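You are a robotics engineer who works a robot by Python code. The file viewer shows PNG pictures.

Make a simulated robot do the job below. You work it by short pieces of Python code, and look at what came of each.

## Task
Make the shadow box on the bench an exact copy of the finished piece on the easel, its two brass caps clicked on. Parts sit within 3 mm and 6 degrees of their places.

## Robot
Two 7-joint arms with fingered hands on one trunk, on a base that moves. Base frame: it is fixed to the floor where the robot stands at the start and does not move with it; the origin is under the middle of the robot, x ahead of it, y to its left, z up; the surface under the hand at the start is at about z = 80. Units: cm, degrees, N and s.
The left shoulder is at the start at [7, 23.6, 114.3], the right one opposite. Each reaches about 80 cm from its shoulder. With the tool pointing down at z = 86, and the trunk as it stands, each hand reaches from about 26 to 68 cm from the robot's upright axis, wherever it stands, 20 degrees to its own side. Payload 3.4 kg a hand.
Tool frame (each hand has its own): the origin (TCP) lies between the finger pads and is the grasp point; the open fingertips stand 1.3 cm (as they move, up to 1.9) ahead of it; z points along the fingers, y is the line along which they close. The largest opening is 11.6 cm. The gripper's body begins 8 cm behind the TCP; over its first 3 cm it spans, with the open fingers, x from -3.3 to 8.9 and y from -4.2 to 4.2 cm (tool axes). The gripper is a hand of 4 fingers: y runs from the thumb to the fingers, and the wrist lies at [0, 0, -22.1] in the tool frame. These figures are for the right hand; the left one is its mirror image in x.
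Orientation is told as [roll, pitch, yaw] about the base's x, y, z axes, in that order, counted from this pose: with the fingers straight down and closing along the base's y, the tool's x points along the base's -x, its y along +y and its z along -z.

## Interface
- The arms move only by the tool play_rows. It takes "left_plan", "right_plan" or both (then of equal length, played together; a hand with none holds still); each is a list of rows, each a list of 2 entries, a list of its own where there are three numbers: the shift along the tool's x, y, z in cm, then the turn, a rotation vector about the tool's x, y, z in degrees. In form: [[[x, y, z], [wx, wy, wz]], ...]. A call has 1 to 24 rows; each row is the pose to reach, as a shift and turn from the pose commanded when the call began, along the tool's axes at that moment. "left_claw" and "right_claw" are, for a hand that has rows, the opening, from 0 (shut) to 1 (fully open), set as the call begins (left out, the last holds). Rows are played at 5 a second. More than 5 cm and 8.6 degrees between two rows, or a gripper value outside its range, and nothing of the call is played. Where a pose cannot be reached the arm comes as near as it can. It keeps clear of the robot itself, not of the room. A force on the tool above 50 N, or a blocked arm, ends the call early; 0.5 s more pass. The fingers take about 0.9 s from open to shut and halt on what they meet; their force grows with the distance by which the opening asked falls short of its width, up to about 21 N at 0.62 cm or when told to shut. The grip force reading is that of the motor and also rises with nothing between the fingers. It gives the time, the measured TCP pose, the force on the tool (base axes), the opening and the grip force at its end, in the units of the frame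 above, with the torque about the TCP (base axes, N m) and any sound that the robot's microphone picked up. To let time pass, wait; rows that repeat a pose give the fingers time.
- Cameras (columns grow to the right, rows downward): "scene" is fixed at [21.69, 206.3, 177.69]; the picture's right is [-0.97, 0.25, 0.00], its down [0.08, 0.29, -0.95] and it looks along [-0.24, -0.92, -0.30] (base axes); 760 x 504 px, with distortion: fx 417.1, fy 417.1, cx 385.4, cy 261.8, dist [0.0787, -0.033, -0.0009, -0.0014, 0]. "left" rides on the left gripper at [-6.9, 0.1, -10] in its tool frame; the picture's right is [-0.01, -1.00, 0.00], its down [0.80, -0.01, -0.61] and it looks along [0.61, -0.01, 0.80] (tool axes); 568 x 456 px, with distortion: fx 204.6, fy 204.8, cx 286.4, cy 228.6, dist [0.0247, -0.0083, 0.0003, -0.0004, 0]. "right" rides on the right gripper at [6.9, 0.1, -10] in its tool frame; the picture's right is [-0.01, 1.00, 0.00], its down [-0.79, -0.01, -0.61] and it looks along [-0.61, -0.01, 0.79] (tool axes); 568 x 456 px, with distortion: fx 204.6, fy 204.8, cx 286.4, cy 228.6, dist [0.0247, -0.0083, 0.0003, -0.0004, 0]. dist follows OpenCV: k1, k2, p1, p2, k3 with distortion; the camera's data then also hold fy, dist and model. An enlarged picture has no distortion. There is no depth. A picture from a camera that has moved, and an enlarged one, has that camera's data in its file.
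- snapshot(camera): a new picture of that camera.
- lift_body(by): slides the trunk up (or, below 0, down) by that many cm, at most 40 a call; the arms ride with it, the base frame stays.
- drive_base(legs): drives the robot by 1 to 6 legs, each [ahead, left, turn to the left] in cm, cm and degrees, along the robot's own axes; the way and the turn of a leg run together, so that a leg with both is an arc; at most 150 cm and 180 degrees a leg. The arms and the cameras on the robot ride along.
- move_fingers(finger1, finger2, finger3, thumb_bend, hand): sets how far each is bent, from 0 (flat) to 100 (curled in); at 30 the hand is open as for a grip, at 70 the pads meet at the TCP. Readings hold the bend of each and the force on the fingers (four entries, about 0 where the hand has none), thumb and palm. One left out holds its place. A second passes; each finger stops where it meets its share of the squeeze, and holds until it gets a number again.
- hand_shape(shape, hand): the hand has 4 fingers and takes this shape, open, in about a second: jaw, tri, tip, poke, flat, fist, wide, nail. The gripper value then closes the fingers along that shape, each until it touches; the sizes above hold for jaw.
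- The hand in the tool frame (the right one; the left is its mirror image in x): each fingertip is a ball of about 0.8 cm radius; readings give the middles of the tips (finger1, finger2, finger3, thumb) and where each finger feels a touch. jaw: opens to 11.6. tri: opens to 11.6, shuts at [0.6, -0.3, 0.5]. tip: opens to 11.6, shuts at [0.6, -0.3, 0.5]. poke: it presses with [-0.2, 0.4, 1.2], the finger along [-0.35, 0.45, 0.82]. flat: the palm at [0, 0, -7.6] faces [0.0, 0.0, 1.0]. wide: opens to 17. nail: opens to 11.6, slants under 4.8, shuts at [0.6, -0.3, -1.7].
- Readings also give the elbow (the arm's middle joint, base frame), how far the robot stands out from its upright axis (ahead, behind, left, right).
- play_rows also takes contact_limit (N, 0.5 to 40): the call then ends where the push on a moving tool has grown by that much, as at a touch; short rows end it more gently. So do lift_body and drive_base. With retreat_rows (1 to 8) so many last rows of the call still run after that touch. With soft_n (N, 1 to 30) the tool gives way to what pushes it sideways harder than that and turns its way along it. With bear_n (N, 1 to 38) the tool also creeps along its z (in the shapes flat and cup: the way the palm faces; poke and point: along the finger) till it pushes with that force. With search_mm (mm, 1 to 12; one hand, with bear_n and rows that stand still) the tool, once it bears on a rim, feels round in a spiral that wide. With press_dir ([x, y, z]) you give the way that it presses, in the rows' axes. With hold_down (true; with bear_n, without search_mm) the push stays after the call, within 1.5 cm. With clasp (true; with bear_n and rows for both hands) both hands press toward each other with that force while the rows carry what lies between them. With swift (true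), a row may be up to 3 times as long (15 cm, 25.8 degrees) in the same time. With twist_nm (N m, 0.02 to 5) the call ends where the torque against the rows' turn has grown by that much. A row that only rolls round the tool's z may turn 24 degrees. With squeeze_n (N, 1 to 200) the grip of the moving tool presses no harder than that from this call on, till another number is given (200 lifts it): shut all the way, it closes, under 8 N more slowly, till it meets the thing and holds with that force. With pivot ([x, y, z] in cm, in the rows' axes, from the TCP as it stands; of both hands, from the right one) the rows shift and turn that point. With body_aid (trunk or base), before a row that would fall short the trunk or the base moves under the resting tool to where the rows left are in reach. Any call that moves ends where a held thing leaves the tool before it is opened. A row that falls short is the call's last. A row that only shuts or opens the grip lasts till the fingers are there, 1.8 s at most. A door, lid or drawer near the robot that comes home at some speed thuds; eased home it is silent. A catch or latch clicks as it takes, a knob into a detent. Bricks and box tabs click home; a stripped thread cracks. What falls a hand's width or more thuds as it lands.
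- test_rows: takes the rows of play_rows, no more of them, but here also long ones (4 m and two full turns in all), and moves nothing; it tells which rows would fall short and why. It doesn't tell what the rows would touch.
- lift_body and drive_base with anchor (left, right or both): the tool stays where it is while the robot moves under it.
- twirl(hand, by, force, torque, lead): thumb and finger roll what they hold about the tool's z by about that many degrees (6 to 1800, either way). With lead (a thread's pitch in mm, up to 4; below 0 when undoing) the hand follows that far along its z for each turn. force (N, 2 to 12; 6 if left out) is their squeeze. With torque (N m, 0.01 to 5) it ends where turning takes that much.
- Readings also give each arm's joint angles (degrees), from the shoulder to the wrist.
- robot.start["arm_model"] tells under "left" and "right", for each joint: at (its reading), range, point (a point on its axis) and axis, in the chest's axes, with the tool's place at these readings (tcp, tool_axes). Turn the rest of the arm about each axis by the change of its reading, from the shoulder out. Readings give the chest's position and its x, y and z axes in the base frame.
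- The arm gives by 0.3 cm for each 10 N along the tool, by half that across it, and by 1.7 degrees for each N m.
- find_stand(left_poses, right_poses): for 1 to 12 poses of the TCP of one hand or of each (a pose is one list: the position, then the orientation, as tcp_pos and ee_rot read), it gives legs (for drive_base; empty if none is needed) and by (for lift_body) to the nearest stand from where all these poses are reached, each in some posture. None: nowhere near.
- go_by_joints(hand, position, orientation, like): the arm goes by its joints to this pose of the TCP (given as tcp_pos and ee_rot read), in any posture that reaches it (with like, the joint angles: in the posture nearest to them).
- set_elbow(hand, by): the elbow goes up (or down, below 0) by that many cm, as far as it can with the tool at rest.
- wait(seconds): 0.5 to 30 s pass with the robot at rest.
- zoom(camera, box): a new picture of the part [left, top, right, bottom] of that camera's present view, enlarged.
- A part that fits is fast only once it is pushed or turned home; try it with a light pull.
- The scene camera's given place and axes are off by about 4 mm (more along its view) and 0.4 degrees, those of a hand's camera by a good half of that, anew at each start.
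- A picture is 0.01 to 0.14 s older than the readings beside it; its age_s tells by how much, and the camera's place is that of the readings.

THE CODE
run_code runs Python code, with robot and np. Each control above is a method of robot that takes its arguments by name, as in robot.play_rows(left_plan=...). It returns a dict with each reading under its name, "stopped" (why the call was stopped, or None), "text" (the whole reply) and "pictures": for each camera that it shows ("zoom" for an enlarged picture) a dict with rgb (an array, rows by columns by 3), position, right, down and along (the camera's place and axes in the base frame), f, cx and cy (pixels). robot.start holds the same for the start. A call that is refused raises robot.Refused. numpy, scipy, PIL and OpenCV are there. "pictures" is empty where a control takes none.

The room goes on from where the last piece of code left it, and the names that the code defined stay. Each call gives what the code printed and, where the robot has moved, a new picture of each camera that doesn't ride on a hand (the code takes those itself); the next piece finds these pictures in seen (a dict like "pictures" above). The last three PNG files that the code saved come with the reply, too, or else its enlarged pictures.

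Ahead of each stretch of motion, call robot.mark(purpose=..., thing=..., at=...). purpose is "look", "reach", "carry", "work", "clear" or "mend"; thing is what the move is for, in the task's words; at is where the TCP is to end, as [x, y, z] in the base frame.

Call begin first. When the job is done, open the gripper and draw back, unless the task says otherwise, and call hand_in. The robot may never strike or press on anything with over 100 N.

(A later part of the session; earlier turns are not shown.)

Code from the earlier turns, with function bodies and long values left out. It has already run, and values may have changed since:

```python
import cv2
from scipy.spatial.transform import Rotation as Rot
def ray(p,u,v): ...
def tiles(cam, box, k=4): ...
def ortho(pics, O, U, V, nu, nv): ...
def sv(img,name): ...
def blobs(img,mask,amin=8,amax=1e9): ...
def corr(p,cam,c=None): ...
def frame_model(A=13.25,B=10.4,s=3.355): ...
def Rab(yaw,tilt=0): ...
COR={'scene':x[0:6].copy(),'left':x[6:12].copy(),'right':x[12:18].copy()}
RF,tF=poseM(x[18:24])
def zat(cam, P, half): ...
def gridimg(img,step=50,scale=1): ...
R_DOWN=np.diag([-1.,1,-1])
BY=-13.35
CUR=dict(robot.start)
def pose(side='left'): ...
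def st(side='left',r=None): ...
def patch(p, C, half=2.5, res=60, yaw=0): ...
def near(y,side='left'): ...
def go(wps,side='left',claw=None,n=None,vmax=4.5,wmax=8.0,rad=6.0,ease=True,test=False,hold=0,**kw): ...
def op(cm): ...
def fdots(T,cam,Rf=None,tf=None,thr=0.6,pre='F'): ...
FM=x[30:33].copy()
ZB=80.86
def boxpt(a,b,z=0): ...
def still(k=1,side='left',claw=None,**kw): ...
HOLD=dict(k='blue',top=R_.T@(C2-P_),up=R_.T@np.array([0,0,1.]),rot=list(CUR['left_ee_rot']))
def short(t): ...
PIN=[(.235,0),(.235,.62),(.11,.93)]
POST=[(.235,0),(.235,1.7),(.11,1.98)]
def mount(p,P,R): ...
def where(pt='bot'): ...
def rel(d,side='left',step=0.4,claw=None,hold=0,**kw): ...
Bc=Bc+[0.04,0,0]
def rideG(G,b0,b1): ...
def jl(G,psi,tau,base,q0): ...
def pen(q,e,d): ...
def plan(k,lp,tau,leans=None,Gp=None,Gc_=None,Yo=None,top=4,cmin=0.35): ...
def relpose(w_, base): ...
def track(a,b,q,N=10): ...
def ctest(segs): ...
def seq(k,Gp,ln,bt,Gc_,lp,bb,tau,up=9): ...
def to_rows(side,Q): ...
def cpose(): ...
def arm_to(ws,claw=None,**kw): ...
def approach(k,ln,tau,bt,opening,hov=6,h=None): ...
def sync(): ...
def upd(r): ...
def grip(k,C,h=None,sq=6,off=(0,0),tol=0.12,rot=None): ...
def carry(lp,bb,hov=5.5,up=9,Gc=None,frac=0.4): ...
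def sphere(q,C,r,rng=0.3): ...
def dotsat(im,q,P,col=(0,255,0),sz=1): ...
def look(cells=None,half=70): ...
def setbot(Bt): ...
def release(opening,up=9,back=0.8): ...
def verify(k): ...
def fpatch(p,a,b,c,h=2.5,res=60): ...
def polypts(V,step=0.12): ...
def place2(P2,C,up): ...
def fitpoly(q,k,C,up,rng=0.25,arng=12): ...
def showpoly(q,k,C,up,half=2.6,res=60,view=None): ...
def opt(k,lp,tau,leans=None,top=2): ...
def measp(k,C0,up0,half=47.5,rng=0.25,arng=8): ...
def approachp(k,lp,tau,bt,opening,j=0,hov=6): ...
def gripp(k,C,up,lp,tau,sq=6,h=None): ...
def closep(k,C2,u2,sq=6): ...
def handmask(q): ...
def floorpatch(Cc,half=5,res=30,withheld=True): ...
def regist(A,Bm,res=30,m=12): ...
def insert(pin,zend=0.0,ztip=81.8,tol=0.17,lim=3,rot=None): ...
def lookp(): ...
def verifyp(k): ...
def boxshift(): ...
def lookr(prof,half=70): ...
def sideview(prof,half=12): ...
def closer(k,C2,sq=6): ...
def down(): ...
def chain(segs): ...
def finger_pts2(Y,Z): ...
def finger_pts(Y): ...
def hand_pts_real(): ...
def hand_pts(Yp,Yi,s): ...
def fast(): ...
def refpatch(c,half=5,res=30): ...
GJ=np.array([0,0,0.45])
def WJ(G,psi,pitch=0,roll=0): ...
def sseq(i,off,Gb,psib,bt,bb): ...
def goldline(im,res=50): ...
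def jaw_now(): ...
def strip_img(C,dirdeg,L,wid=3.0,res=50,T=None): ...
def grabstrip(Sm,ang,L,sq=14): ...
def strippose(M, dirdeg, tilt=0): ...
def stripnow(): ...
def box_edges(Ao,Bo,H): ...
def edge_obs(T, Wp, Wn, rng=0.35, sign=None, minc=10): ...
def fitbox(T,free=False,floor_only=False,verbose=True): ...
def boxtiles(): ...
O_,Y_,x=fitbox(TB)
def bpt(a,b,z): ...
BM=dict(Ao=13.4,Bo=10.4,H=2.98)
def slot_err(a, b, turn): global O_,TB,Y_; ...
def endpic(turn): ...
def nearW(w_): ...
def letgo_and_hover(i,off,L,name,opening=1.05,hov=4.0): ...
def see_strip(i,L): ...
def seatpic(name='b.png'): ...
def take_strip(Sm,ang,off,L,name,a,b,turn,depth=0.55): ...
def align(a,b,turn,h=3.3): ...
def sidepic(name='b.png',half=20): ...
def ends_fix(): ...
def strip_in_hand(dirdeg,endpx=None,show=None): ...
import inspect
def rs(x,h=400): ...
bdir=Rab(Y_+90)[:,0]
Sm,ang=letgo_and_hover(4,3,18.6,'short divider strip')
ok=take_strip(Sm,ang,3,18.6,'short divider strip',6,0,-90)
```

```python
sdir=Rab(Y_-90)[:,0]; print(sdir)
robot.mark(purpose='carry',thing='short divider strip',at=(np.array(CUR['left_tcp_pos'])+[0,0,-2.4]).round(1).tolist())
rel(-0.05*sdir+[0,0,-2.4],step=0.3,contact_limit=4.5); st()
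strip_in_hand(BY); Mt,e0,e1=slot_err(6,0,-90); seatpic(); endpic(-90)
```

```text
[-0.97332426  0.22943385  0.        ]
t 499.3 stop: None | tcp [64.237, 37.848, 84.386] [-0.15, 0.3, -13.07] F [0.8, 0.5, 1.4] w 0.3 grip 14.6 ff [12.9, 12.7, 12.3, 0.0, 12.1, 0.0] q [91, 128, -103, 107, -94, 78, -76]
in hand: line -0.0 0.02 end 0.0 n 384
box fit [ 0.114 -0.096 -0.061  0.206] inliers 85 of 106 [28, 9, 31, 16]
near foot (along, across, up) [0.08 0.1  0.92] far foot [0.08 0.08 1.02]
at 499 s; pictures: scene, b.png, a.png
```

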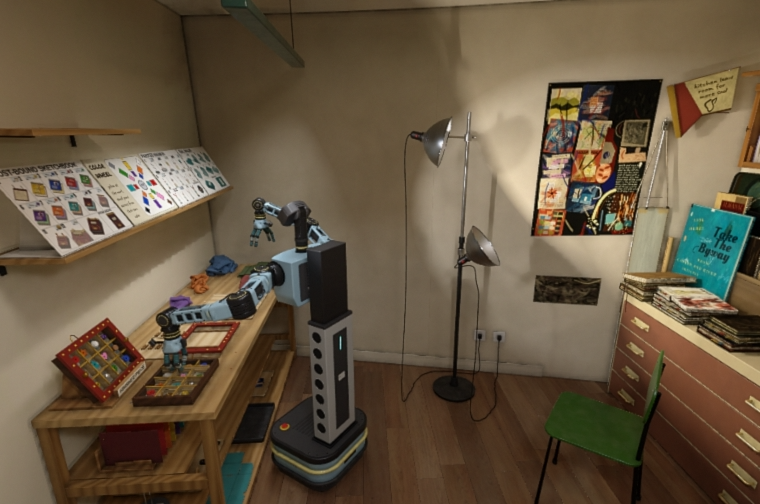

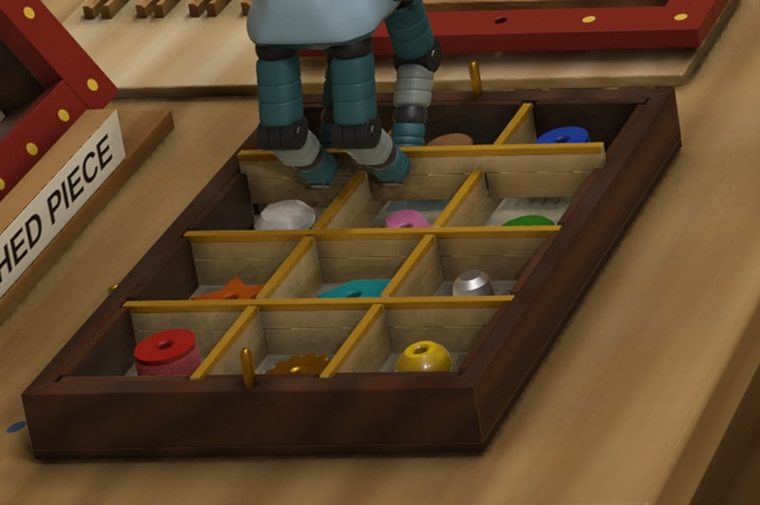

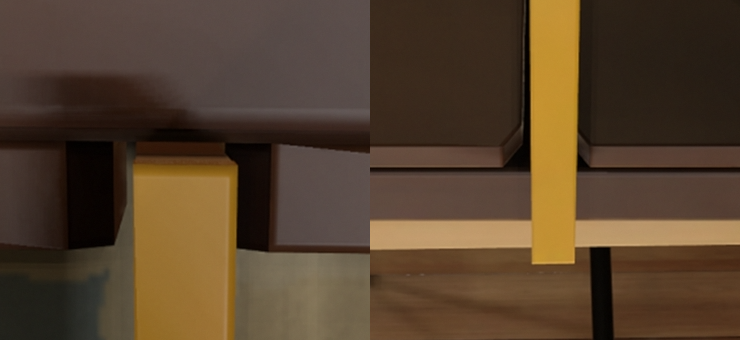

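```python
robot.mark(purpose='clear',thing='short divider strip',at=(np.array(CUR['left_tcp_pos'])+[0,0,5]).round(1).tolist())
still(1,claw=op(0.95)); st(); seatpic()
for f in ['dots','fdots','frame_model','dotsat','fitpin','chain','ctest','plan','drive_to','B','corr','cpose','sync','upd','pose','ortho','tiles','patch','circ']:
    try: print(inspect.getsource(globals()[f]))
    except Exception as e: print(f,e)
print(FM, tF, RF, GJ)
```

```text
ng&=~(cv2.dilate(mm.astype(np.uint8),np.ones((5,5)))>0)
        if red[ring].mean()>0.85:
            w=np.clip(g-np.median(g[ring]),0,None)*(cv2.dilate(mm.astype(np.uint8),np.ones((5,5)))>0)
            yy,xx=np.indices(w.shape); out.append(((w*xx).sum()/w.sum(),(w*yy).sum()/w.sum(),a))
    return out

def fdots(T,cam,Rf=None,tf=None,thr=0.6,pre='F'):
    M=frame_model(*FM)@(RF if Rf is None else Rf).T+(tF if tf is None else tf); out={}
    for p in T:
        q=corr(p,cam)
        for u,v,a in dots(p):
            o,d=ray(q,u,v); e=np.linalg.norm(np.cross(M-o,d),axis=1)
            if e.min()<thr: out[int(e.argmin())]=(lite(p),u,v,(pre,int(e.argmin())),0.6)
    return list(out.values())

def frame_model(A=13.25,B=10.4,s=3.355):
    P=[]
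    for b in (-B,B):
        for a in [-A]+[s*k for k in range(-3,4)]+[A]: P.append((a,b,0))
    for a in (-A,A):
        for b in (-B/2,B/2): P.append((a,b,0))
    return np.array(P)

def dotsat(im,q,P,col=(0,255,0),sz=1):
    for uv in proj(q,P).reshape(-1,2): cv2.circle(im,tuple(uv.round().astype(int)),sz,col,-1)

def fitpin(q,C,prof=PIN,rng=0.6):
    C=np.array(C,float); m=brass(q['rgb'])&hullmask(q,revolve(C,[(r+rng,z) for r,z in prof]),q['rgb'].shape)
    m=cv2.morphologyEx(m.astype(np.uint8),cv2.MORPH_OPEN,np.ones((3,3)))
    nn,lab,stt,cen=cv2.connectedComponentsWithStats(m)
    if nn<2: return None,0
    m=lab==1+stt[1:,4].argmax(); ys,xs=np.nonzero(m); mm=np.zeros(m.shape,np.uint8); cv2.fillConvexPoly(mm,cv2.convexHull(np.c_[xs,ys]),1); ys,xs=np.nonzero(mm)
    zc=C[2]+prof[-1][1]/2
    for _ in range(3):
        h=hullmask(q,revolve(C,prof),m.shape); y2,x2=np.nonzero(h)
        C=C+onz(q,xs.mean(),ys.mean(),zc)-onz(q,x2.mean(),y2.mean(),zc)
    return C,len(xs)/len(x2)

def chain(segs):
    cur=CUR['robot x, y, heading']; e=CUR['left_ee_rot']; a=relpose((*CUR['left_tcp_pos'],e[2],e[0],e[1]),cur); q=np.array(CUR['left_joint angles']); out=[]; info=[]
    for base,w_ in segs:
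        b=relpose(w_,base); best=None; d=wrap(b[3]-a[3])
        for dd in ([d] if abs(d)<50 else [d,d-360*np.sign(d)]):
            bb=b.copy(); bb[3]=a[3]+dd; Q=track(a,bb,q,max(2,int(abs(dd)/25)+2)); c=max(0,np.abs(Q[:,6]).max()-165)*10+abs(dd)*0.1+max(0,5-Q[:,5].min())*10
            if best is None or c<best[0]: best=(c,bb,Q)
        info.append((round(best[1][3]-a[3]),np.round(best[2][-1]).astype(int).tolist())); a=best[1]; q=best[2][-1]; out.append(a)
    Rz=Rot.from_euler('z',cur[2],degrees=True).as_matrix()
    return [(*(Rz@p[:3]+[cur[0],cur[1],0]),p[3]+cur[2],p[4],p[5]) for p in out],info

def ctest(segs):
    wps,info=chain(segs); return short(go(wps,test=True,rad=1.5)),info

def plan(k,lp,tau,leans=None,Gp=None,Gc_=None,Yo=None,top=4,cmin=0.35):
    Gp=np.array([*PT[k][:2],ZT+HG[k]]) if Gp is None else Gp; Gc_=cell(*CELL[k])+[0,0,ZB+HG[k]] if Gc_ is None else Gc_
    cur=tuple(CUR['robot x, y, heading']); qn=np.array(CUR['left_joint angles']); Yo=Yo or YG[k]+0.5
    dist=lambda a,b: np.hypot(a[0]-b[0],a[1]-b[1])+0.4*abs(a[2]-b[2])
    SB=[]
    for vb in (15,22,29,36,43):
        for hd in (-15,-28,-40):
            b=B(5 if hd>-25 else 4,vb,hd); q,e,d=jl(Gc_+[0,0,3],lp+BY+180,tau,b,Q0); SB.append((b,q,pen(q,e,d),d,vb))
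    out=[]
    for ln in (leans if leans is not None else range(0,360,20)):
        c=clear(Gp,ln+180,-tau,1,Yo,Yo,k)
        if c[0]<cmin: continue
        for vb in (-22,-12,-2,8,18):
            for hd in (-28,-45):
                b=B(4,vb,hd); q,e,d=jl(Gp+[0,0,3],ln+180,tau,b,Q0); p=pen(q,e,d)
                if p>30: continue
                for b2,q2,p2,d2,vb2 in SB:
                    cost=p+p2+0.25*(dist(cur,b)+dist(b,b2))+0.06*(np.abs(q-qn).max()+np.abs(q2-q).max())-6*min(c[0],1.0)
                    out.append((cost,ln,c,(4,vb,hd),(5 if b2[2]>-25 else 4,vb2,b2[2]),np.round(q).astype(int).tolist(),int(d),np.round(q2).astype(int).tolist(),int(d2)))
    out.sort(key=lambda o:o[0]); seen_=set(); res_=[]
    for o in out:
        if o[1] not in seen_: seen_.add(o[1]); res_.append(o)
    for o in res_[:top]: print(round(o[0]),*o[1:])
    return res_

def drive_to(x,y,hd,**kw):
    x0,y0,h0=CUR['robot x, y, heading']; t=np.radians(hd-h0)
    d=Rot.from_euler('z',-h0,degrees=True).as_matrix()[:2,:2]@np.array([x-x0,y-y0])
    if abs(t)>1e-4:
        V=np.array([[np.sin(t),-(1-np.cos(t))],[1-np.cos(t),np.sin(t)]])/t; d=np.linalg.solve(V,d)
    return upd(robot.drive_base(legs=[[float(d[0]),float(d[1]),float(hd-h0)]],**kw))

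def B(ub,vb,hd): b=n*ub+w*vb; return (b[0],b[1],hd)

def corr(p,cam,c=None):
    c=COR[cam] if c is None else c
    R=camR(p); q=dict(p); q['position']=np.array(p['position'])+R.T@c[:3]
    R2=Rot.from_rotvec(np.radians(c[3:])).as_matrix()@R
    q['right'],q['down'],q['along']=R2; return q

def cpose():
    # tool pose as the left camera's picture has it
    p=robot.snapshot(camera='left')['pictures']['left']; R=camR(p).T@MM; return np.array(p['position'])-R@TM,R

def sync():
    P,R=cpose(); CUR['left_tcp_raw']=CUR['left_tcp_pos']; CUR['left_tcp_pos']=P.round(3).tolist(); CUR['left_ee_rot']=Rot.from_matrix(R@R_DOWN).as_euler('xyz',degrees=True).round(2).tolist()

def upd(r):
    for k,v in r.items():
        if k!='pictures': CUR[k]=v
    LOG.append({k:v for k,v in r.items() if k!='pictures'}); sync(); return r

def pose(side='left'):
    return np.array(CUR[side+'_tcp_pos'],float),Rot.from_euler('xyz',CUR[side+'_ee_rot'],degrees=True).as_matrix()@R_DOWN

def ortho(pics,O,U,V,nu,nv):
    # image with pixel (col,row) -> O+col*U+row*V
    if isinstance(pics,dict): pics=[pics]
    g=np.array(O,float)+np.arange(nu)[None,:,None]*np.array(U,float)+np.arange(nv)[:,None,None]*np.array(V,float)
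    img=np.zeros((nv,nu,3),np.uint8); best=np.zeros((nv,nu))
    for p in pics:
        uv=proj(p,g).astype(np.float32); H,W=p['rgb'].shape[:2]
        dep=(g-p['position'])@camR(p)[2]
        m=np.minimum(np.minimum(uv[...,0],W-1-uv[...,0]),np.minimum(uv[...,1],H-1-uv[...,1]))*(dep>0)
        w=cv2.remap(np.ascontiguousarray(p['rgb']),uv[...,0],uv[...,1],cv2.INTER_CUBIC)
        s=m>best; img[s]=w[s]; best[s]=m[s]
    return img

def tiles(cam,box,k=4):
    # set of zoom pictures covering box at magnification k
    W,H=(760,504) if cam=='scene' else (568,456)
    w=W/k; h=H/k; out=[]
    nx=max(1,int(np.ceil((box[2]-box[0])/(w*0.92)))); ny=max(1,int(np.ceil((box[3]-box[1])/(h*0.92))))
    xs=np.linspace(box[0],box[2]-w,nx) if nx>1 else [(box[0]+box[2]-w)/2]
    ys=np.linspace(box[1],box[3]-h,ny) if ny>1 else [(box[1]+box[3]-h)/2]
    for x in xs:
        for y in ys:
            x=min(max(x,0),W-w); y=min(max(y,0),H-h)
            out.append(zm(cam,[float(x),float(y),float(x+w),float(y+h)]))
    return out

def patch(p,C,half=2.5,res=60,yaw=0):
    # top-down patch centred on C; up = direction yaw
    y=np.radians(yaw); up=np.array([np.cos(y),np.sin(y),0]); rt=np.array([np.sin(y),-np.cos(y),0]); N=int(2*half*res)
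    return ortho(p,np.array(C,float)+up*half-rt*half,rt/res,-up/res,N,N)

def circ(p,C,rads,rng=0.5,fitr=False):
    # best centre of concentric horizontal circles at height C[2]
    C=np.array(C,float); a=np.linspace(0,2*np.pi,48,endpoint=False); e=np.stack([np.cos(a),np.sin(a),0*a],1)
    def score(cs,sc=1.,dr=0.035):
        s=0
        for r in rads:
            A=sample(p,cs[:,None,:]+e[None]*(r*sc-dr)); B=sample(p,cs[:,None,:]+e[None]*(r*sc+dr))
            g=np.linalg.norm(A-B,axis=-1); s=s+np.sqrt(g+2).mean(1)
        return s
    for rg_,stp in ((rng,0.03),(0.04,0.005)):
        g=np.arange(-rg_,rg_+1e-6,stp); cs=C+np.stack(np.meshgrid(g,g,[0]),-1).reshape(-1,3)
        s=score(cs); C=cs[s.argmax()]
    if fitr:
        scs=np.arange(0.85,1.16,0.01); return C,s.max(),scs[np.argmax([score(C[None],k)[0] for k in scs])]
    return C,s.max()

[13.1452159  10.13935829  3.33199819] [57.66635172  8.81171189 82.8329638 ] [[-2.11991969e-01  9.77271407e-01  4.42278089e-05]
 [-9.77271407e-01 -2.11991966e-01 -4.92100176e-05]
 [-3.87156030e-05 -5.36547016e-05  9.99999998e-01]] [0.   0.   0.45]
at 500 s; pictures: scene, b.png
```

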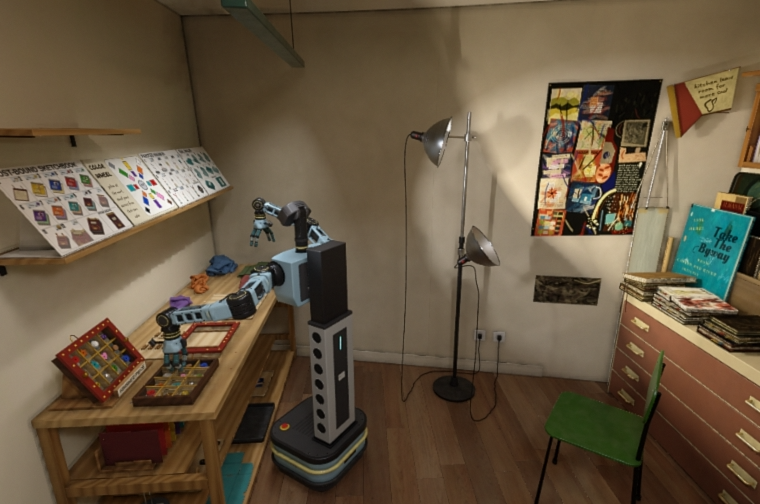

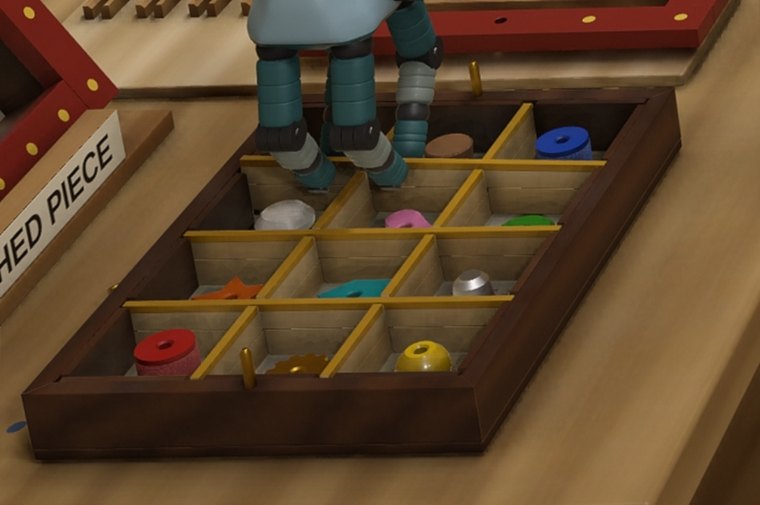

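```python
st(); print(CUR['robot x, y, heading'],POST,PIN)
FY=np.degrees(np.arctan2(RF[1,1],RF[0,1])); print(FY)
def fpt(a,b,z=0): return tF+RF@[a,b,z]
for nm,b in (('far',10.14),('near',-10.14)):
    G0=fpt(0,b,-0.6); G1=boxpt(0,b,ZB+3.6)
    bs=tuple(CUR['robot x, y, heading'])
    print(nm,ctest([(bs,WJ(jaw_now()+[0,0,6.5],CUR['left_ee_rot'][2])),(bs,WJ(G0+[0,0,6],FY+90)),(bs,WJ(G0,FY+90)),(bs,WJ(G0+[0,0,7],FY+90)),(bs,WJ(G1+[0,0,5],BY+90)),(bs,WJ(G1,BY+90))]))
s=robot.snapshot(camera='left')['pictures']['left']; sv(s['rgb'],'a.png')
q=zat('scene',fpt(-8,4,0),36); sv(q['rgb'],'b.png')
```

```text
t 500.4 stop: None | tcp [64.214, 37.848, 84.319] [-0.22, 0.32, -13.24] F [-0.1, -1.0, 0.9] w 0.75 grip 0.1 ff [0.1, 0.1, 0.0, 0.0, 0.0, 0.0] q [91, 128, -103, 107, -94, 78, -76]
[6.87, 11.54, -47.5] [(0.235, 0), (0.235, 1.7), (0.11, 1.98)] [(0.235, 0), (0.235, 0.62), (0.11, 0.93)]
-12.239112179834551
far ('every row is in reach', [(0, [79, 129, -87, 108, -85, 82, -77]), (91, [67, 77, -69, 99, -95, 89, 56]), (0, [61, 75, -72, 97, -98, 81, 56]), (0, [68, 77, -68, 99, -95, 91, 56]), (-1, [59, 115, -79, 80, -74, 75, -2]), (0, [53, 112, -84, 79, -70, 66, -3])])
near ('left hand would fall short: row 11, 12, 13, 14, 15, 16, 17, 18, 19, 20, 21, 22, 23, 24 (row 11: joint 4 at its end (1 is at the shoulder); short by 1.0 cm and 3.0 degrees', [(0, [79, 129, -87, 108, -85, 82, -77]), (91, [59, 97, -68, 144, -95, 82, 86]), (0, [49, 94, -72, 143, -108, 74, 88]), (0, [54, 98, -60, 144, -92, 83, 85]), (-1, [57, 147, -95, 120, -71, 60, -8]), (0, [48, 147, -102, 118, -68, 45, -8])])
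at 500 s; pictures: scene, a.png, b.png
```

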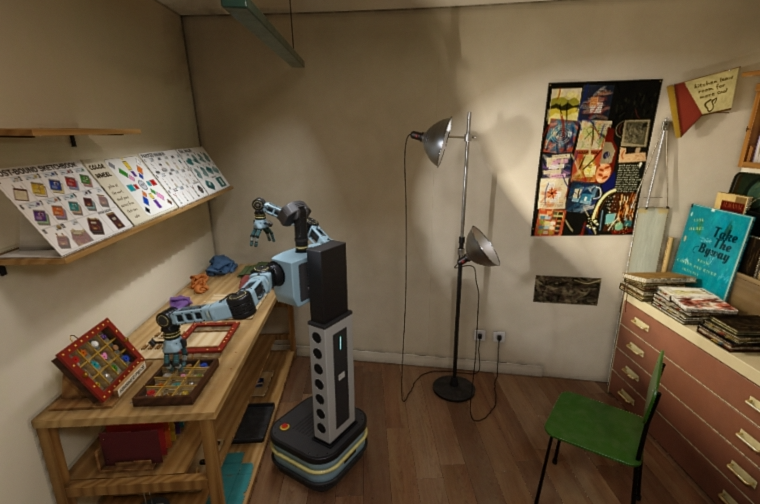

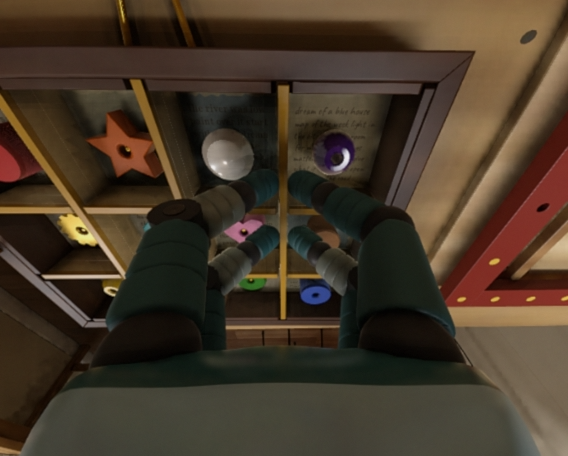

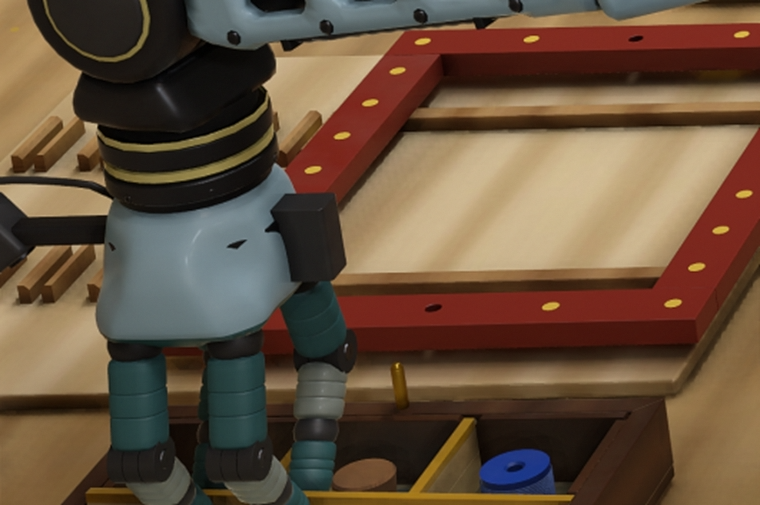

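```python
qh=zat('left',fpt(-13,0,0),40); pa=patch(qh,fpt(-13,0,0),1.5,120,FY); sv(gridimg(pa,60),'b.png')
G=jaw_now(); e=list(CUR['left_ee_rot']); G0=fpt(0,10.14,-0.6)
robot.mark(purpose='reach',thing='red frame',at=np.round(WJ(G0,FY+90)[:3],1).tolist())
r=arm_to([WJ(G+[0,0,6.5],e[2]),WJ(boxpt(22,7,90.5),35),WJ(G0+[0,0,7],FY+90),WJ(G0+[0,0,5],FY+90)],rad=3); st()
s=robot.snapshot(camera='left')['pictures']['left']; sv(s['rgb'],'a.png'); seatpic('c.png')
```

```text
t 504.0 stop: None | tcp [67.783, 6.627, 87.646] [-0.12, -0.28, 77.73] F [-0.7, -0.4, -0.2] w 0.92 grip 0.0 ff [0.0, 0.1, 0.1, 0.0, 0.1, 0.0] q [86, 78, -92, 100, -92, 84, 57]
at 504 s; pictures: scene, b.png, a.png, c.png
```

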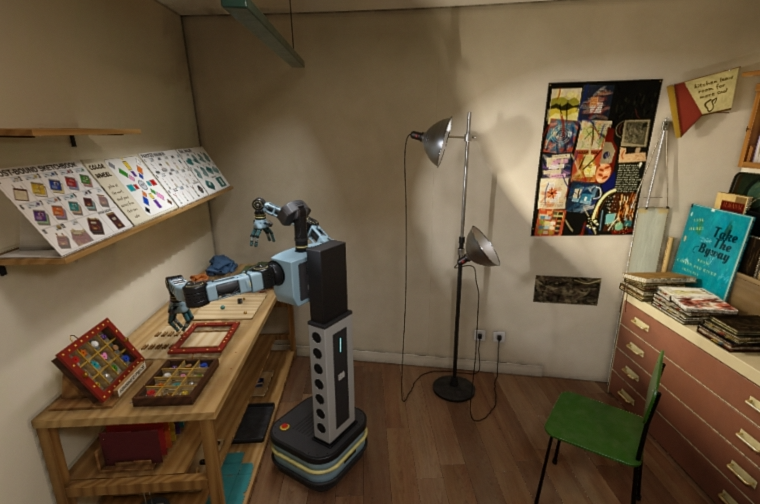

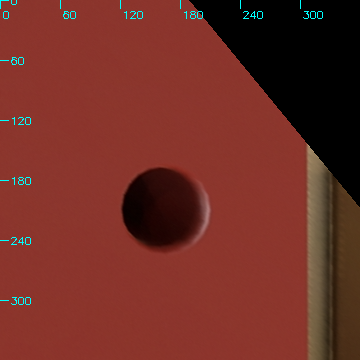

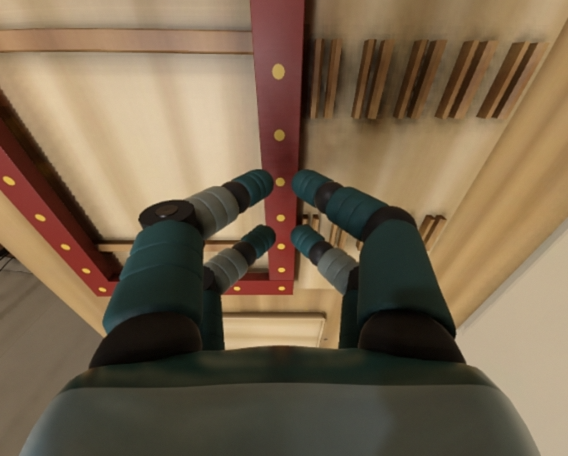

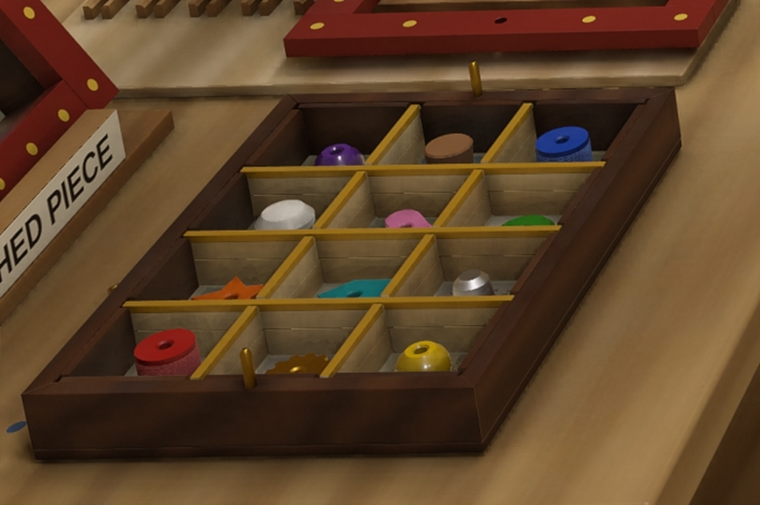

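```python
from scipy.optimize import least_squares
print(COR)
TL=tiles('left',[0,0,400,330],4); print(len(TL))
obs=fdots(TL,'left'); print([o[3][1] for o in obs])
```

```text
{'scene': array([ 0.53591148, -0.02080424,  0.07710528, -0.02742977,  0.03266989,
       -0.04166817]), 'left': array([ 0.16123953,  0.01606719,  0.28058497,  0.16808206, -0.16777389,
       -0.21916745]), 'right': array([ 0.22571979,  0.13266556, -0.0568862 , -0.14900161, -0.01238859,
       -0.09359559])}
16
[4, 5, 6, 7, 8, 12, 13, 14, 15, 16, 21, 17]
at 504 s; pictures: 1767_zoom.png, 1768_zoom.png, 1769_zoom.png
```

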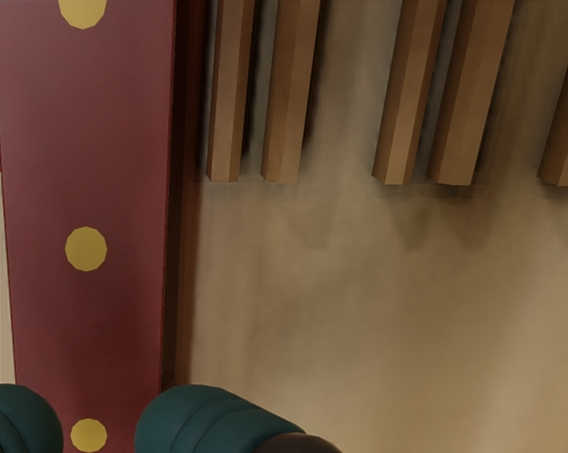

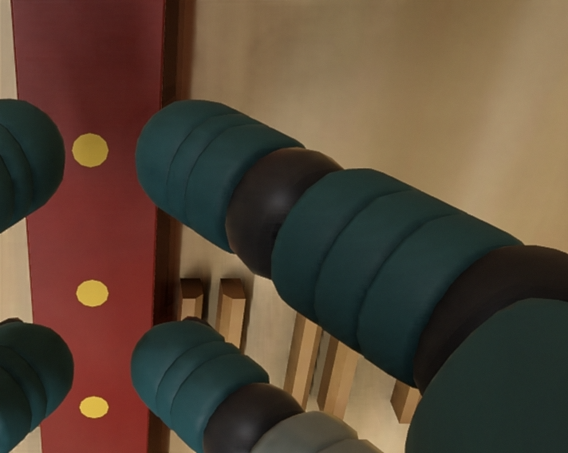

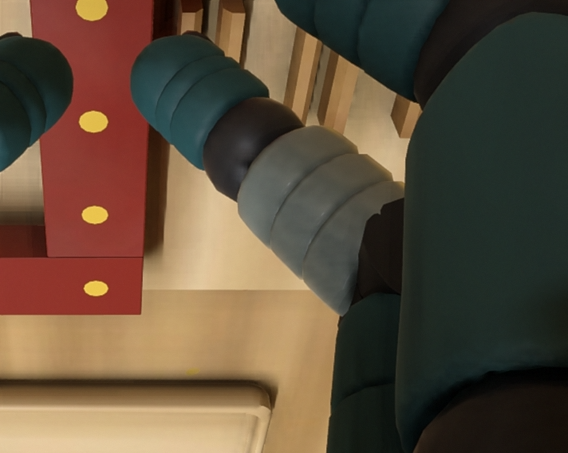

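```python
def dots2(p):
    im=cv2.GaussianBlur(p['rgb'],(0,0),0.7).astype(float); r,g,b=im[...,0],im[...,1],im[...,2]
    red=(g<0.62*r)&(r>30); m=(g>0.66*r)&(r>70)&(b<0.7*g); out=[]
    for u,v,a,mm in blobs(im,m,12,12000):
        k5=cv2.dilate(mm.astype(np.uint8),np.ones((5,5)))>0; ring=(cv2.dilate(mm.astype(np.uint8),np.ones((9,9)))>0)&~k5
        H,W_=mm.shape
        if k5[0].any() or k5[-1].any() or k5[:,0].any() or k5[:,-1].any(): continue
        if red[ring].mean()>0.95:
            g0=np.median(g[ring]); g1=np.percentile(g[mm],70); w_=np.clip((g-g0)/(g1-g0),0,1)*k5
            yy,xx=np.indices(w_.shape); out.append(((w_*xx).sum()/w_.sum(),(w_*yy).sum()/w_.sum(),a))
    return out
def frays(cam,Rf,tf,box,k=4,thr=1.0):
    M=frame_model(*FM)@Rf.T+tf; out={}
    for p in tiles(cam,box,k):
        q=corr(p,cam)
        for u,v,a in dots2(p):
            o,d=ray(q,u,v); e=np.linalg.norm(np.cross(M-o,d),axis=1)
            if e.min()<thr: out.setdefault(int(e.argmin()),[]).append((o,d))
    return [(i,v[0][0],np.mean([x[1] for x in v],0)) for i,v in sorted(out.items())]
def fpnp(obs,Rf,tf,wts=None,verbose=True):
    M=frame_model(*FM); ii=[o[0] for o in obs]; Oo=np.array([o[1] for o in obs]); D=np.array([o[2]/np.linalg.norm(o[2]) for o in obs]); wv=np.ones(len(ii)) if wts is None else np.array(wts)
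    def f(x):
        R=Rf@Rot.from_rotvec(np.radians(x[3:])).as_matrix(); X=M[ii]@R.T+tf+x[:3]-Oo
        return (np.cross(X/np.linalg.norm(X,axis=1)[:,None],D)*wv[:,None]).ravel()*204
    s=least_squares(f,np.zeros(6),loss='soft_l1',f_scale=0.3); x=s.x; R=Rf@Rot.from_rotvec(np.radians(x[3:])).as_matrix()
    if verbose: print('dots',ii,'d',np.round(x,2),'res px',np.round(np.linalg.norm(s.fun.reshape(-1,3),axis=1),2))
    return R,tf+x[:3]
ob=frays('left',RF,tF,[0,0,400,330]); Rf,tf=fpnp(ob,RF,tF); print(tf,Rf.round(4))
TT=[corr(p,'left') for p in tiles('left',[140,0,430,330],4)]
im=ortho(TT,fpt(-12,16,0),RF[:,0]/30,-RF[:,1]/30,27*30,10*30); im2=ortho(TT,fpt(-12,16,-1.0),RF[:,0]/30,-RF[:,1]/30,27*30,10*30); sv(gridimg(np.vstack([im,im2]),30),'a.png')
```

```text
dots [4, 5, 6, 7, 8, 12, 13, 14, 15, 16, 17, 21] d [-0.08  0.01 -0.09  0.01 -0.02  0.15] res px [0.05 0.03 0.02 0.03 0.02 0.09 0.1  0.04 0.05 0.07 0.07 0.55]
[57.59063562  8.81908989 82.74400826] [[-2.095e-01  9.778e-01 -0.000e+00]
 [-9.778e-01 -2.095e-01  3.000e-04]
 [ 2.000e-04  1.000e-04  1.000e+00]]
at 504 s; pictures: a.png
```

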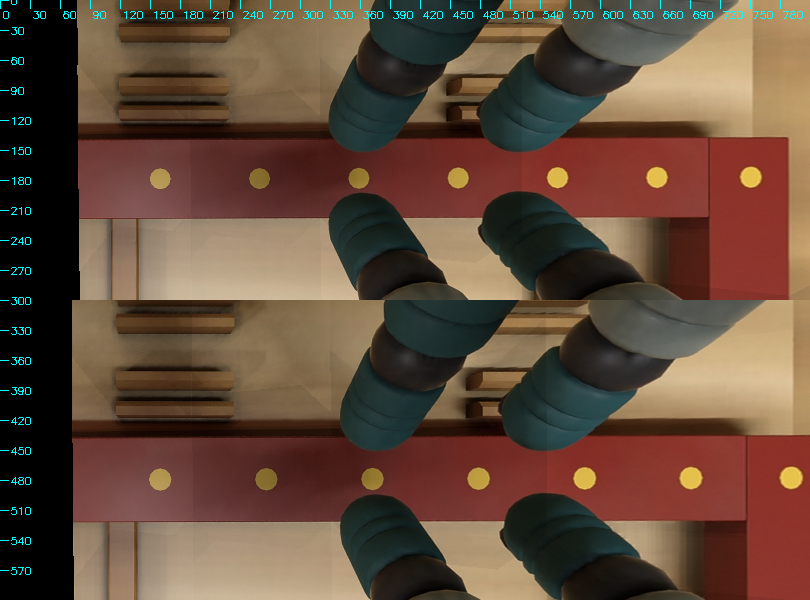

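```python
FY2=np.degrees(np.arctan2(Rf[1,1],Rf[0,1])); G0=tf+Rf@[0,10.13,-0.55]
robot.mark(purpose='reach',thing='red frame',at=np.round(WJ(G0,FY2+90)[:3],1).tolist())
go([WJ(G0,near(FY2+90))],claw=op(3.8),vmax=1.2,contact_limit=3); st(); print(CUR['left_fingertips'])
ob=frays('left',Rf,tf,[0,0,400,330]); Rf1,tf1=fpnp(ob,Rf,tf); P,R=pose()
print('tips in frame axes',[np.round((P+R@np.array(t_)-tf1)@Rf1,2).tolist() for t_ in CUR['left_fingertips']])
s=robot.snapshot(camera='left')['pictures']['left']; sv(s['rgb'],'a.png'); q=zat('scene',fpt(0,8,0),28); sv(q['rgb'],'b.png')
```

```text
t 506.6 stop: None | tcp [67.437, 6.834, 82.604] [-0.08, 0.03, 78.17] F [0.0, -0.4, 0.1] w 3.82 grip 0.0 ff [0.0, 0.0, 0.0, 0.0, 0.0, 0.1] q [80, 77, -94, 99, -94, 76, 58]
[[-1.88, 2.74, 0.49], [1.91, 2.76, 0.43], [1.91, -2.69, 0.5], [-1.88, -2.64, 0.46]]
dots [6, 7, 12, 13, 14, 15, 16] d [-0.1   0.05  0.06 -0.03 -0.12  0.36] res px [0.03 0.01 0.04 0.09 0.02 0.04 0.04]
tips in frame axes [[-1.92, 7.42, -0.68], [1.87, 7.39, -0.63], [1.88, 12.84, -0.69], [-1.91, 12.8, -0.64]]
at 507 s; pictures: scene, a.png, b.png
```

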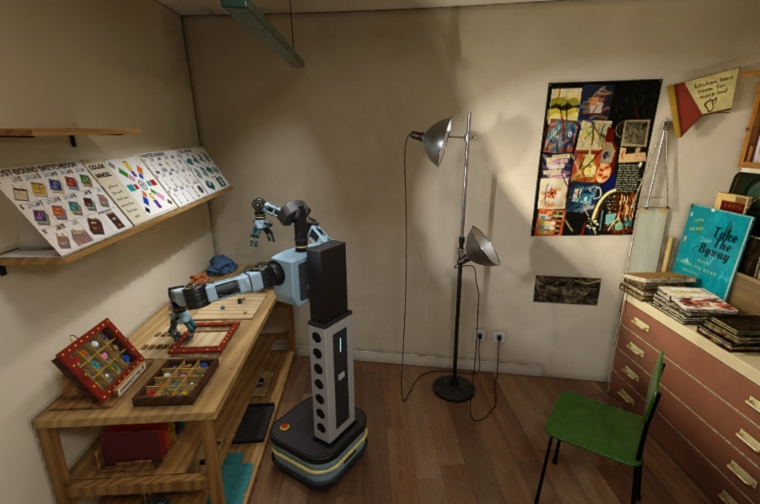

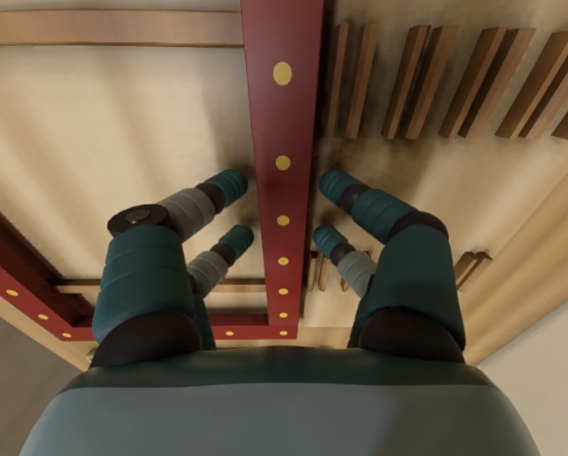

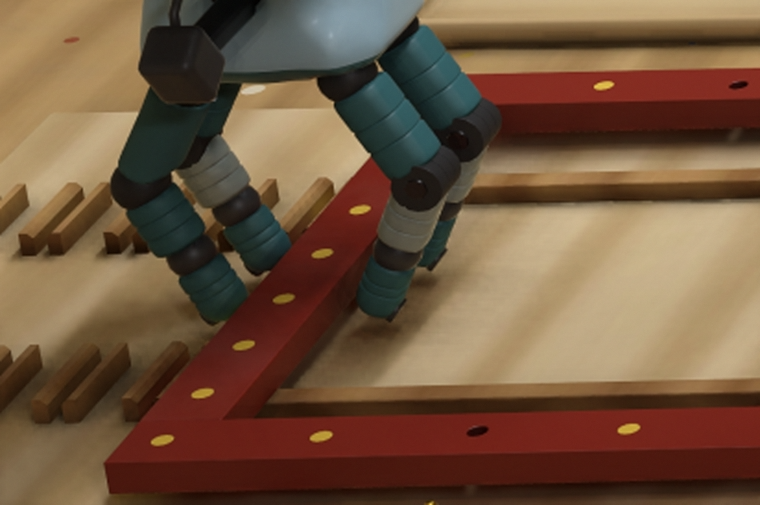

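```python
still(1,claw=0,squeeze_n=200); st(); print(CUR['left_fingertips'])
FB=[0,0,330,350]
ob=frays('left',Rf1,tf1,FB); Rf2,tf2=fpnp(ob,Rf1,tf1); P,R=pose()
print('tips in frame axes',[np.round((P+R@np.array(t_)-tf2)@Rf2,2).tolist() for t_ in CUR['left_fingertips']])
HOLD.clear(); HOLD.update(k='frame',name='red frame',t=R.T@(tf2-P),R=R.T@Rf2); H0=dict(HOLD)
def frame_now():
    P,R=pose(); return R@HOLD['R'],P+R@HOLD['t']
def frame_in_hand(thr=1.5):
    Rf_,tf_=frame_now(); ob=frays('left',Rf_,tf_,FB,thr=thr); Rn,tn=fpnp(ob,Rf_,tf_); P,R=pose(); HOLD.update(t=R.T@(tn-P),R=R.T@Rn)
    print('since grip: rot',np.round(np.degrees(Rot.from_matrix(H0['R'].T@HOLD['R']).as_rotvec()),2),'centre',np.round((HOLD['t']-H0['t'])@H0['R'],2),'| world tilt',np.round(np.degrees(Rn[2,:2]),2)); return Rn,tn
if min(np.array(CUR['left_finger forces'])[[0,1,2,4]])>10:
    robot.mark(purpose='carry',thing='red frame',at=np.round(WJ(boxpt(0,10.13,ZB+3.6),BY+90)[:3],1).tolist())
    rel([0,0,2.0],step=0.5,contact_limit=10); st(); frame_in_hand()
s=robot.snapshot(camera='left')['pictures']['left']; sv(s['rgb'],'a.png'); q=zat('scene',fpt(0,0,0),48); sv(q['rgb'],'b.png')
```

```text
t 507.9 stop: None | tcp [67.423, 6.849, 82.564] [-0.02, 0.12, 78.26] F [0.0, 0.6, -0.6] w 2.36 grip 20.7 ff [18.8, 17.4, 18.0, 0.1, 18.6, 0.0] q [80, 77, -94, 99, -94, 76, 58]
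[[-1.91, 1.8, 0.47], [1.93, 1.93, 0.42], [1.85, -1.75, 0.44], [-1.87, -1.77, 0.43]]
dots [6, 7, 8, 12, 13, 14, 15, 16, 17, 21] d [-0.01  0.06 -0.01  0.07  0.24 -0.24] res px [0.09 0.08 0.05 0.07 0.12 0.02 0.02 0.02 0.04 0.63]
tips in frame axes [[-1.94, 8.35, -0.71], [1.9, 8.24, -0.65], [1.81, 11.92, -0.67], [-1.91, 11.92, -0.67]]
t 509.2 stop: None | tcp [67.406, 6.708, 84.55] [-0.32, 0.24, 78.21] F [-0.3, -0.4, -1.3] w 2.39 grip 21.2 ff [20.5, 19.3, 19.5, 0.1, 20.2, 0.1] q [82, 78, -93, 100, -94, 79, 58]
dots [6, 7, 8, 12, 13, 14, 15, 16, 17, 21] d [-0.05  0.02 -0.43  2.44  0.08 -0.04] res px [0.09 0.07 0.06 0.07 0.11 0.03 0.01 0.01 0.04 0.62]
since grip: rot [ 2.44  0.08 -0.04] centre [-0.01 -0.06 -0.43] | world tilt [-0.06  2.79]
at 509 s; pictures: scene, a.png, b.png
```

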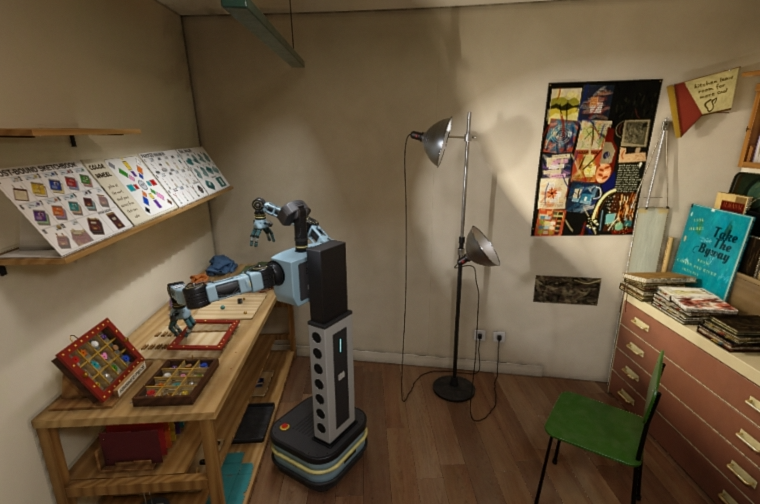

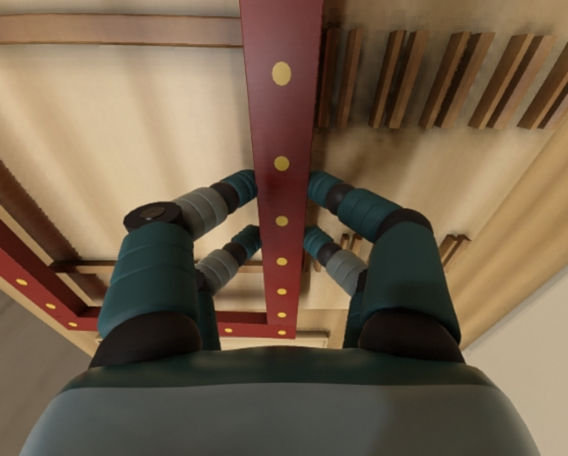

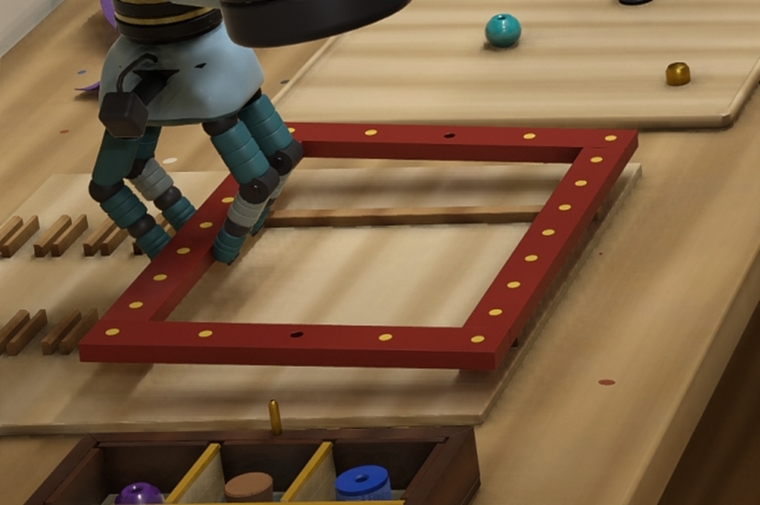

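```python
def framepose(C,yaw,tilt=(0,0)):
    Rw=Rab(yaw)@Rot.from_rotvec(np.radians([tilt[0],tilt[1],0])).as_matrix(); R=Rw@HOLD['R'].T; P=np.array(C,float)-R@HOLD['t']
    e=Rot.from_matrix(R@R_DOWN).as_euler('xyz',degrees=True); return (*P,near(e[2]),e[0],e[1])
Rn,tn=frame_now(); print(tn)
go([framepose([tn[0],tn[1],89.0],FY2)],vmax=1.5); st(); frame_in_hand()
q=zat('scene',fpt(0,0,3),48); sv(q['rgb'],'b.png')
```

```text
[57.40603298  8.804352   84.29870474]
t 510.7 stop: None | tcp [67.486, 6.69, 88.658] [2.63, 0.17, 78.07] F [0.1, 0.1, -1.8] w 2.39 grip 20.8 ff [20.4, 19.4, 19.5, 0.0, 20.1, 0.0] q [85, 78, -89, 98, -90, 87, 56]
dots [6, 7, 8, 12, 13, 14, 15, 16, 17, 21] d [-0.01  0.   -0.03  0.23 -0.01  0.02] res px [0.08 0.06 0.03 0.06 0.06 0.09 0.03 0.03 0.03 0.62]
since grip: rot [ 2.67  0.07 -0.02] centre [-0.01 -0.07 -0.46] | world tilt [-0.11  0.07]
at 511 s; pictures: scene, b.png
```

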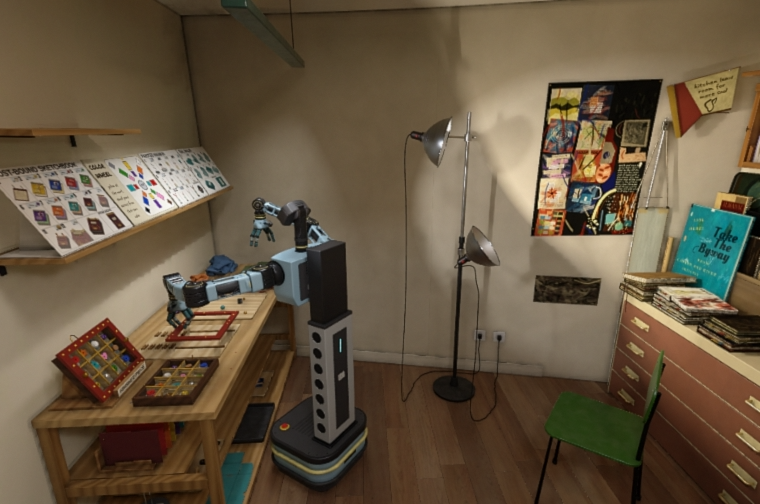

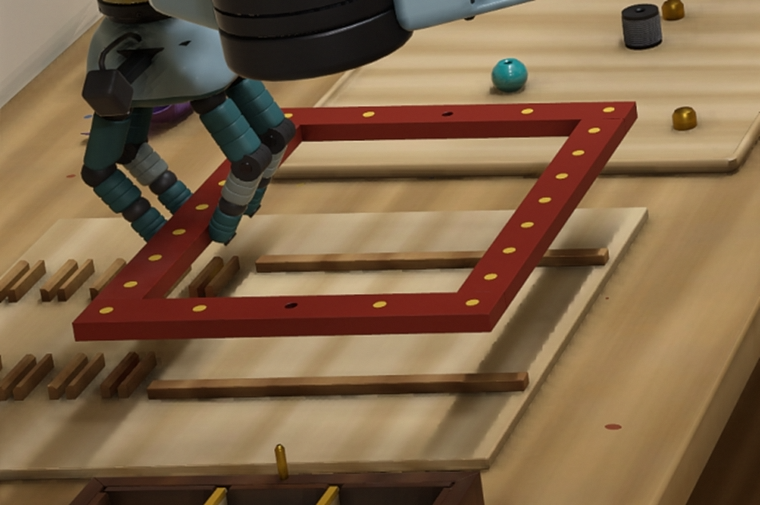

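```python
Ct=np.array([Bc[0],Bc[1],87.9])
wps=[framepose(Ct+[-0.8,-5,1.2],BY+0.2,(-0.4,0)),framepose(Ct,BY,(-0.5,0))]
t=short(go(wps,test=True,rad=3)); print(t)
if t.startswith('every'):
    go(wps,vmax=3.0,rad=3); st(); Rn,tn=frame_in_hand(); print(tn)
s=robot.snapshot(camera='left')['pictures']['left']; sv(s['rgb'],'a.png'); q=zat('scene',boxpt(0,0,85),52); sv(q['rgb'],'b.png')
```

```text
every row is in reach
t 513.9 stop: None | tcp [72.667, 42.096, 87.697] [3.35, 0.53, 76.93] F [-0.3, 0.1, -2.2] w 2.38 grip 21.1 ff [19.8, 19.5, 19.6, 0.0, 19.6, 0.0] q [86, 112, -95, 77, -86, 86, -1]
dots [6, 7, 8, 11, 12, 13, 14, 15, 16, 17, 21] d [ 0.01 -0.01 -0.11  0.5  -0.08 -0.02] res px [0.05 0.04 0.03 0.08 0.06 0.1  0.07 0.01 0.03 0.04 0.62]
since grip: rot [ 3.17 -0.01 -0.05] centre [-0.   -0.05 -0.56] | world tilt [ 0.33 -0.15]
[62.71773009 44.4149731  87.96089085]
at 514 s; pictures: scene, a.png, b.png
```

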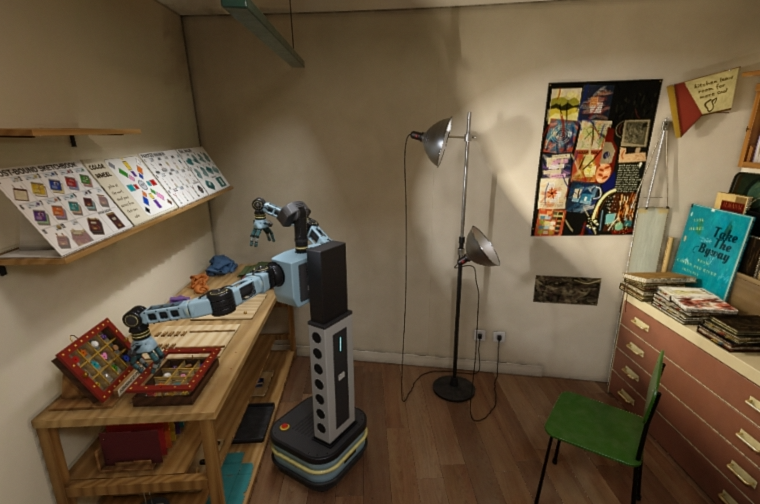

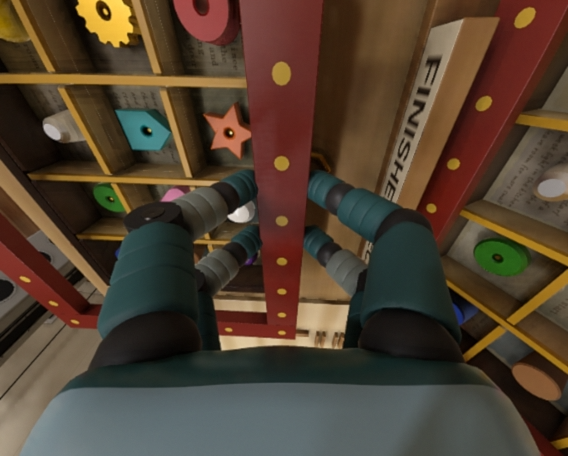

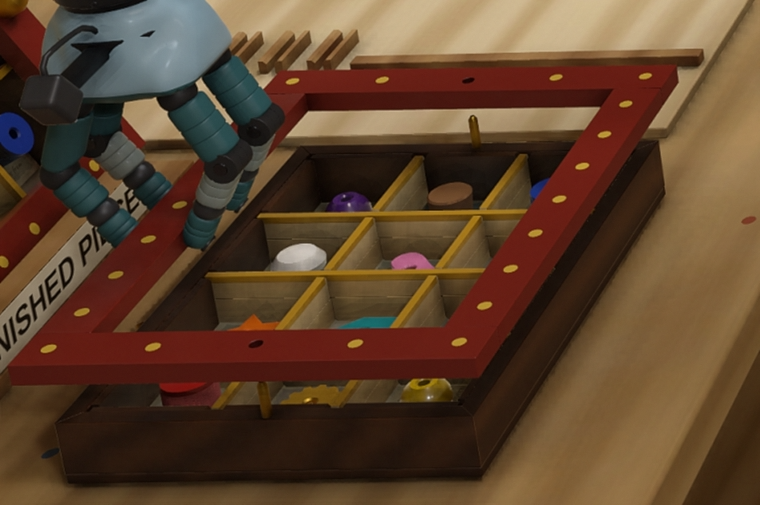

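```python
print(BM)
TB=boxtiles(); Rn,tn=frame_now()
zt=ZB+2.8-0.1
im=ortho(TB,boxpt(-13,22,zt),Rab(BY)[:,0]/24,-Rab(BY)[:,1]/24,28*24,34*24)
for a in (-6,0,6): cv2.line(im,((13+a)*24,11*24),((13+a)*24,32*24),(0,255,0),1)
for b in (-3,3): cv2.line(im,(0,(22-b)*24),(26*24,(22-b)*24),(0,255,0),1)
sv(gridimg(im,48),'a.png')
```

```text
{'Ao': 13.4, 'Bo': 10.4, 'H': 2.98}
at 514 s; pictures: a.png
```

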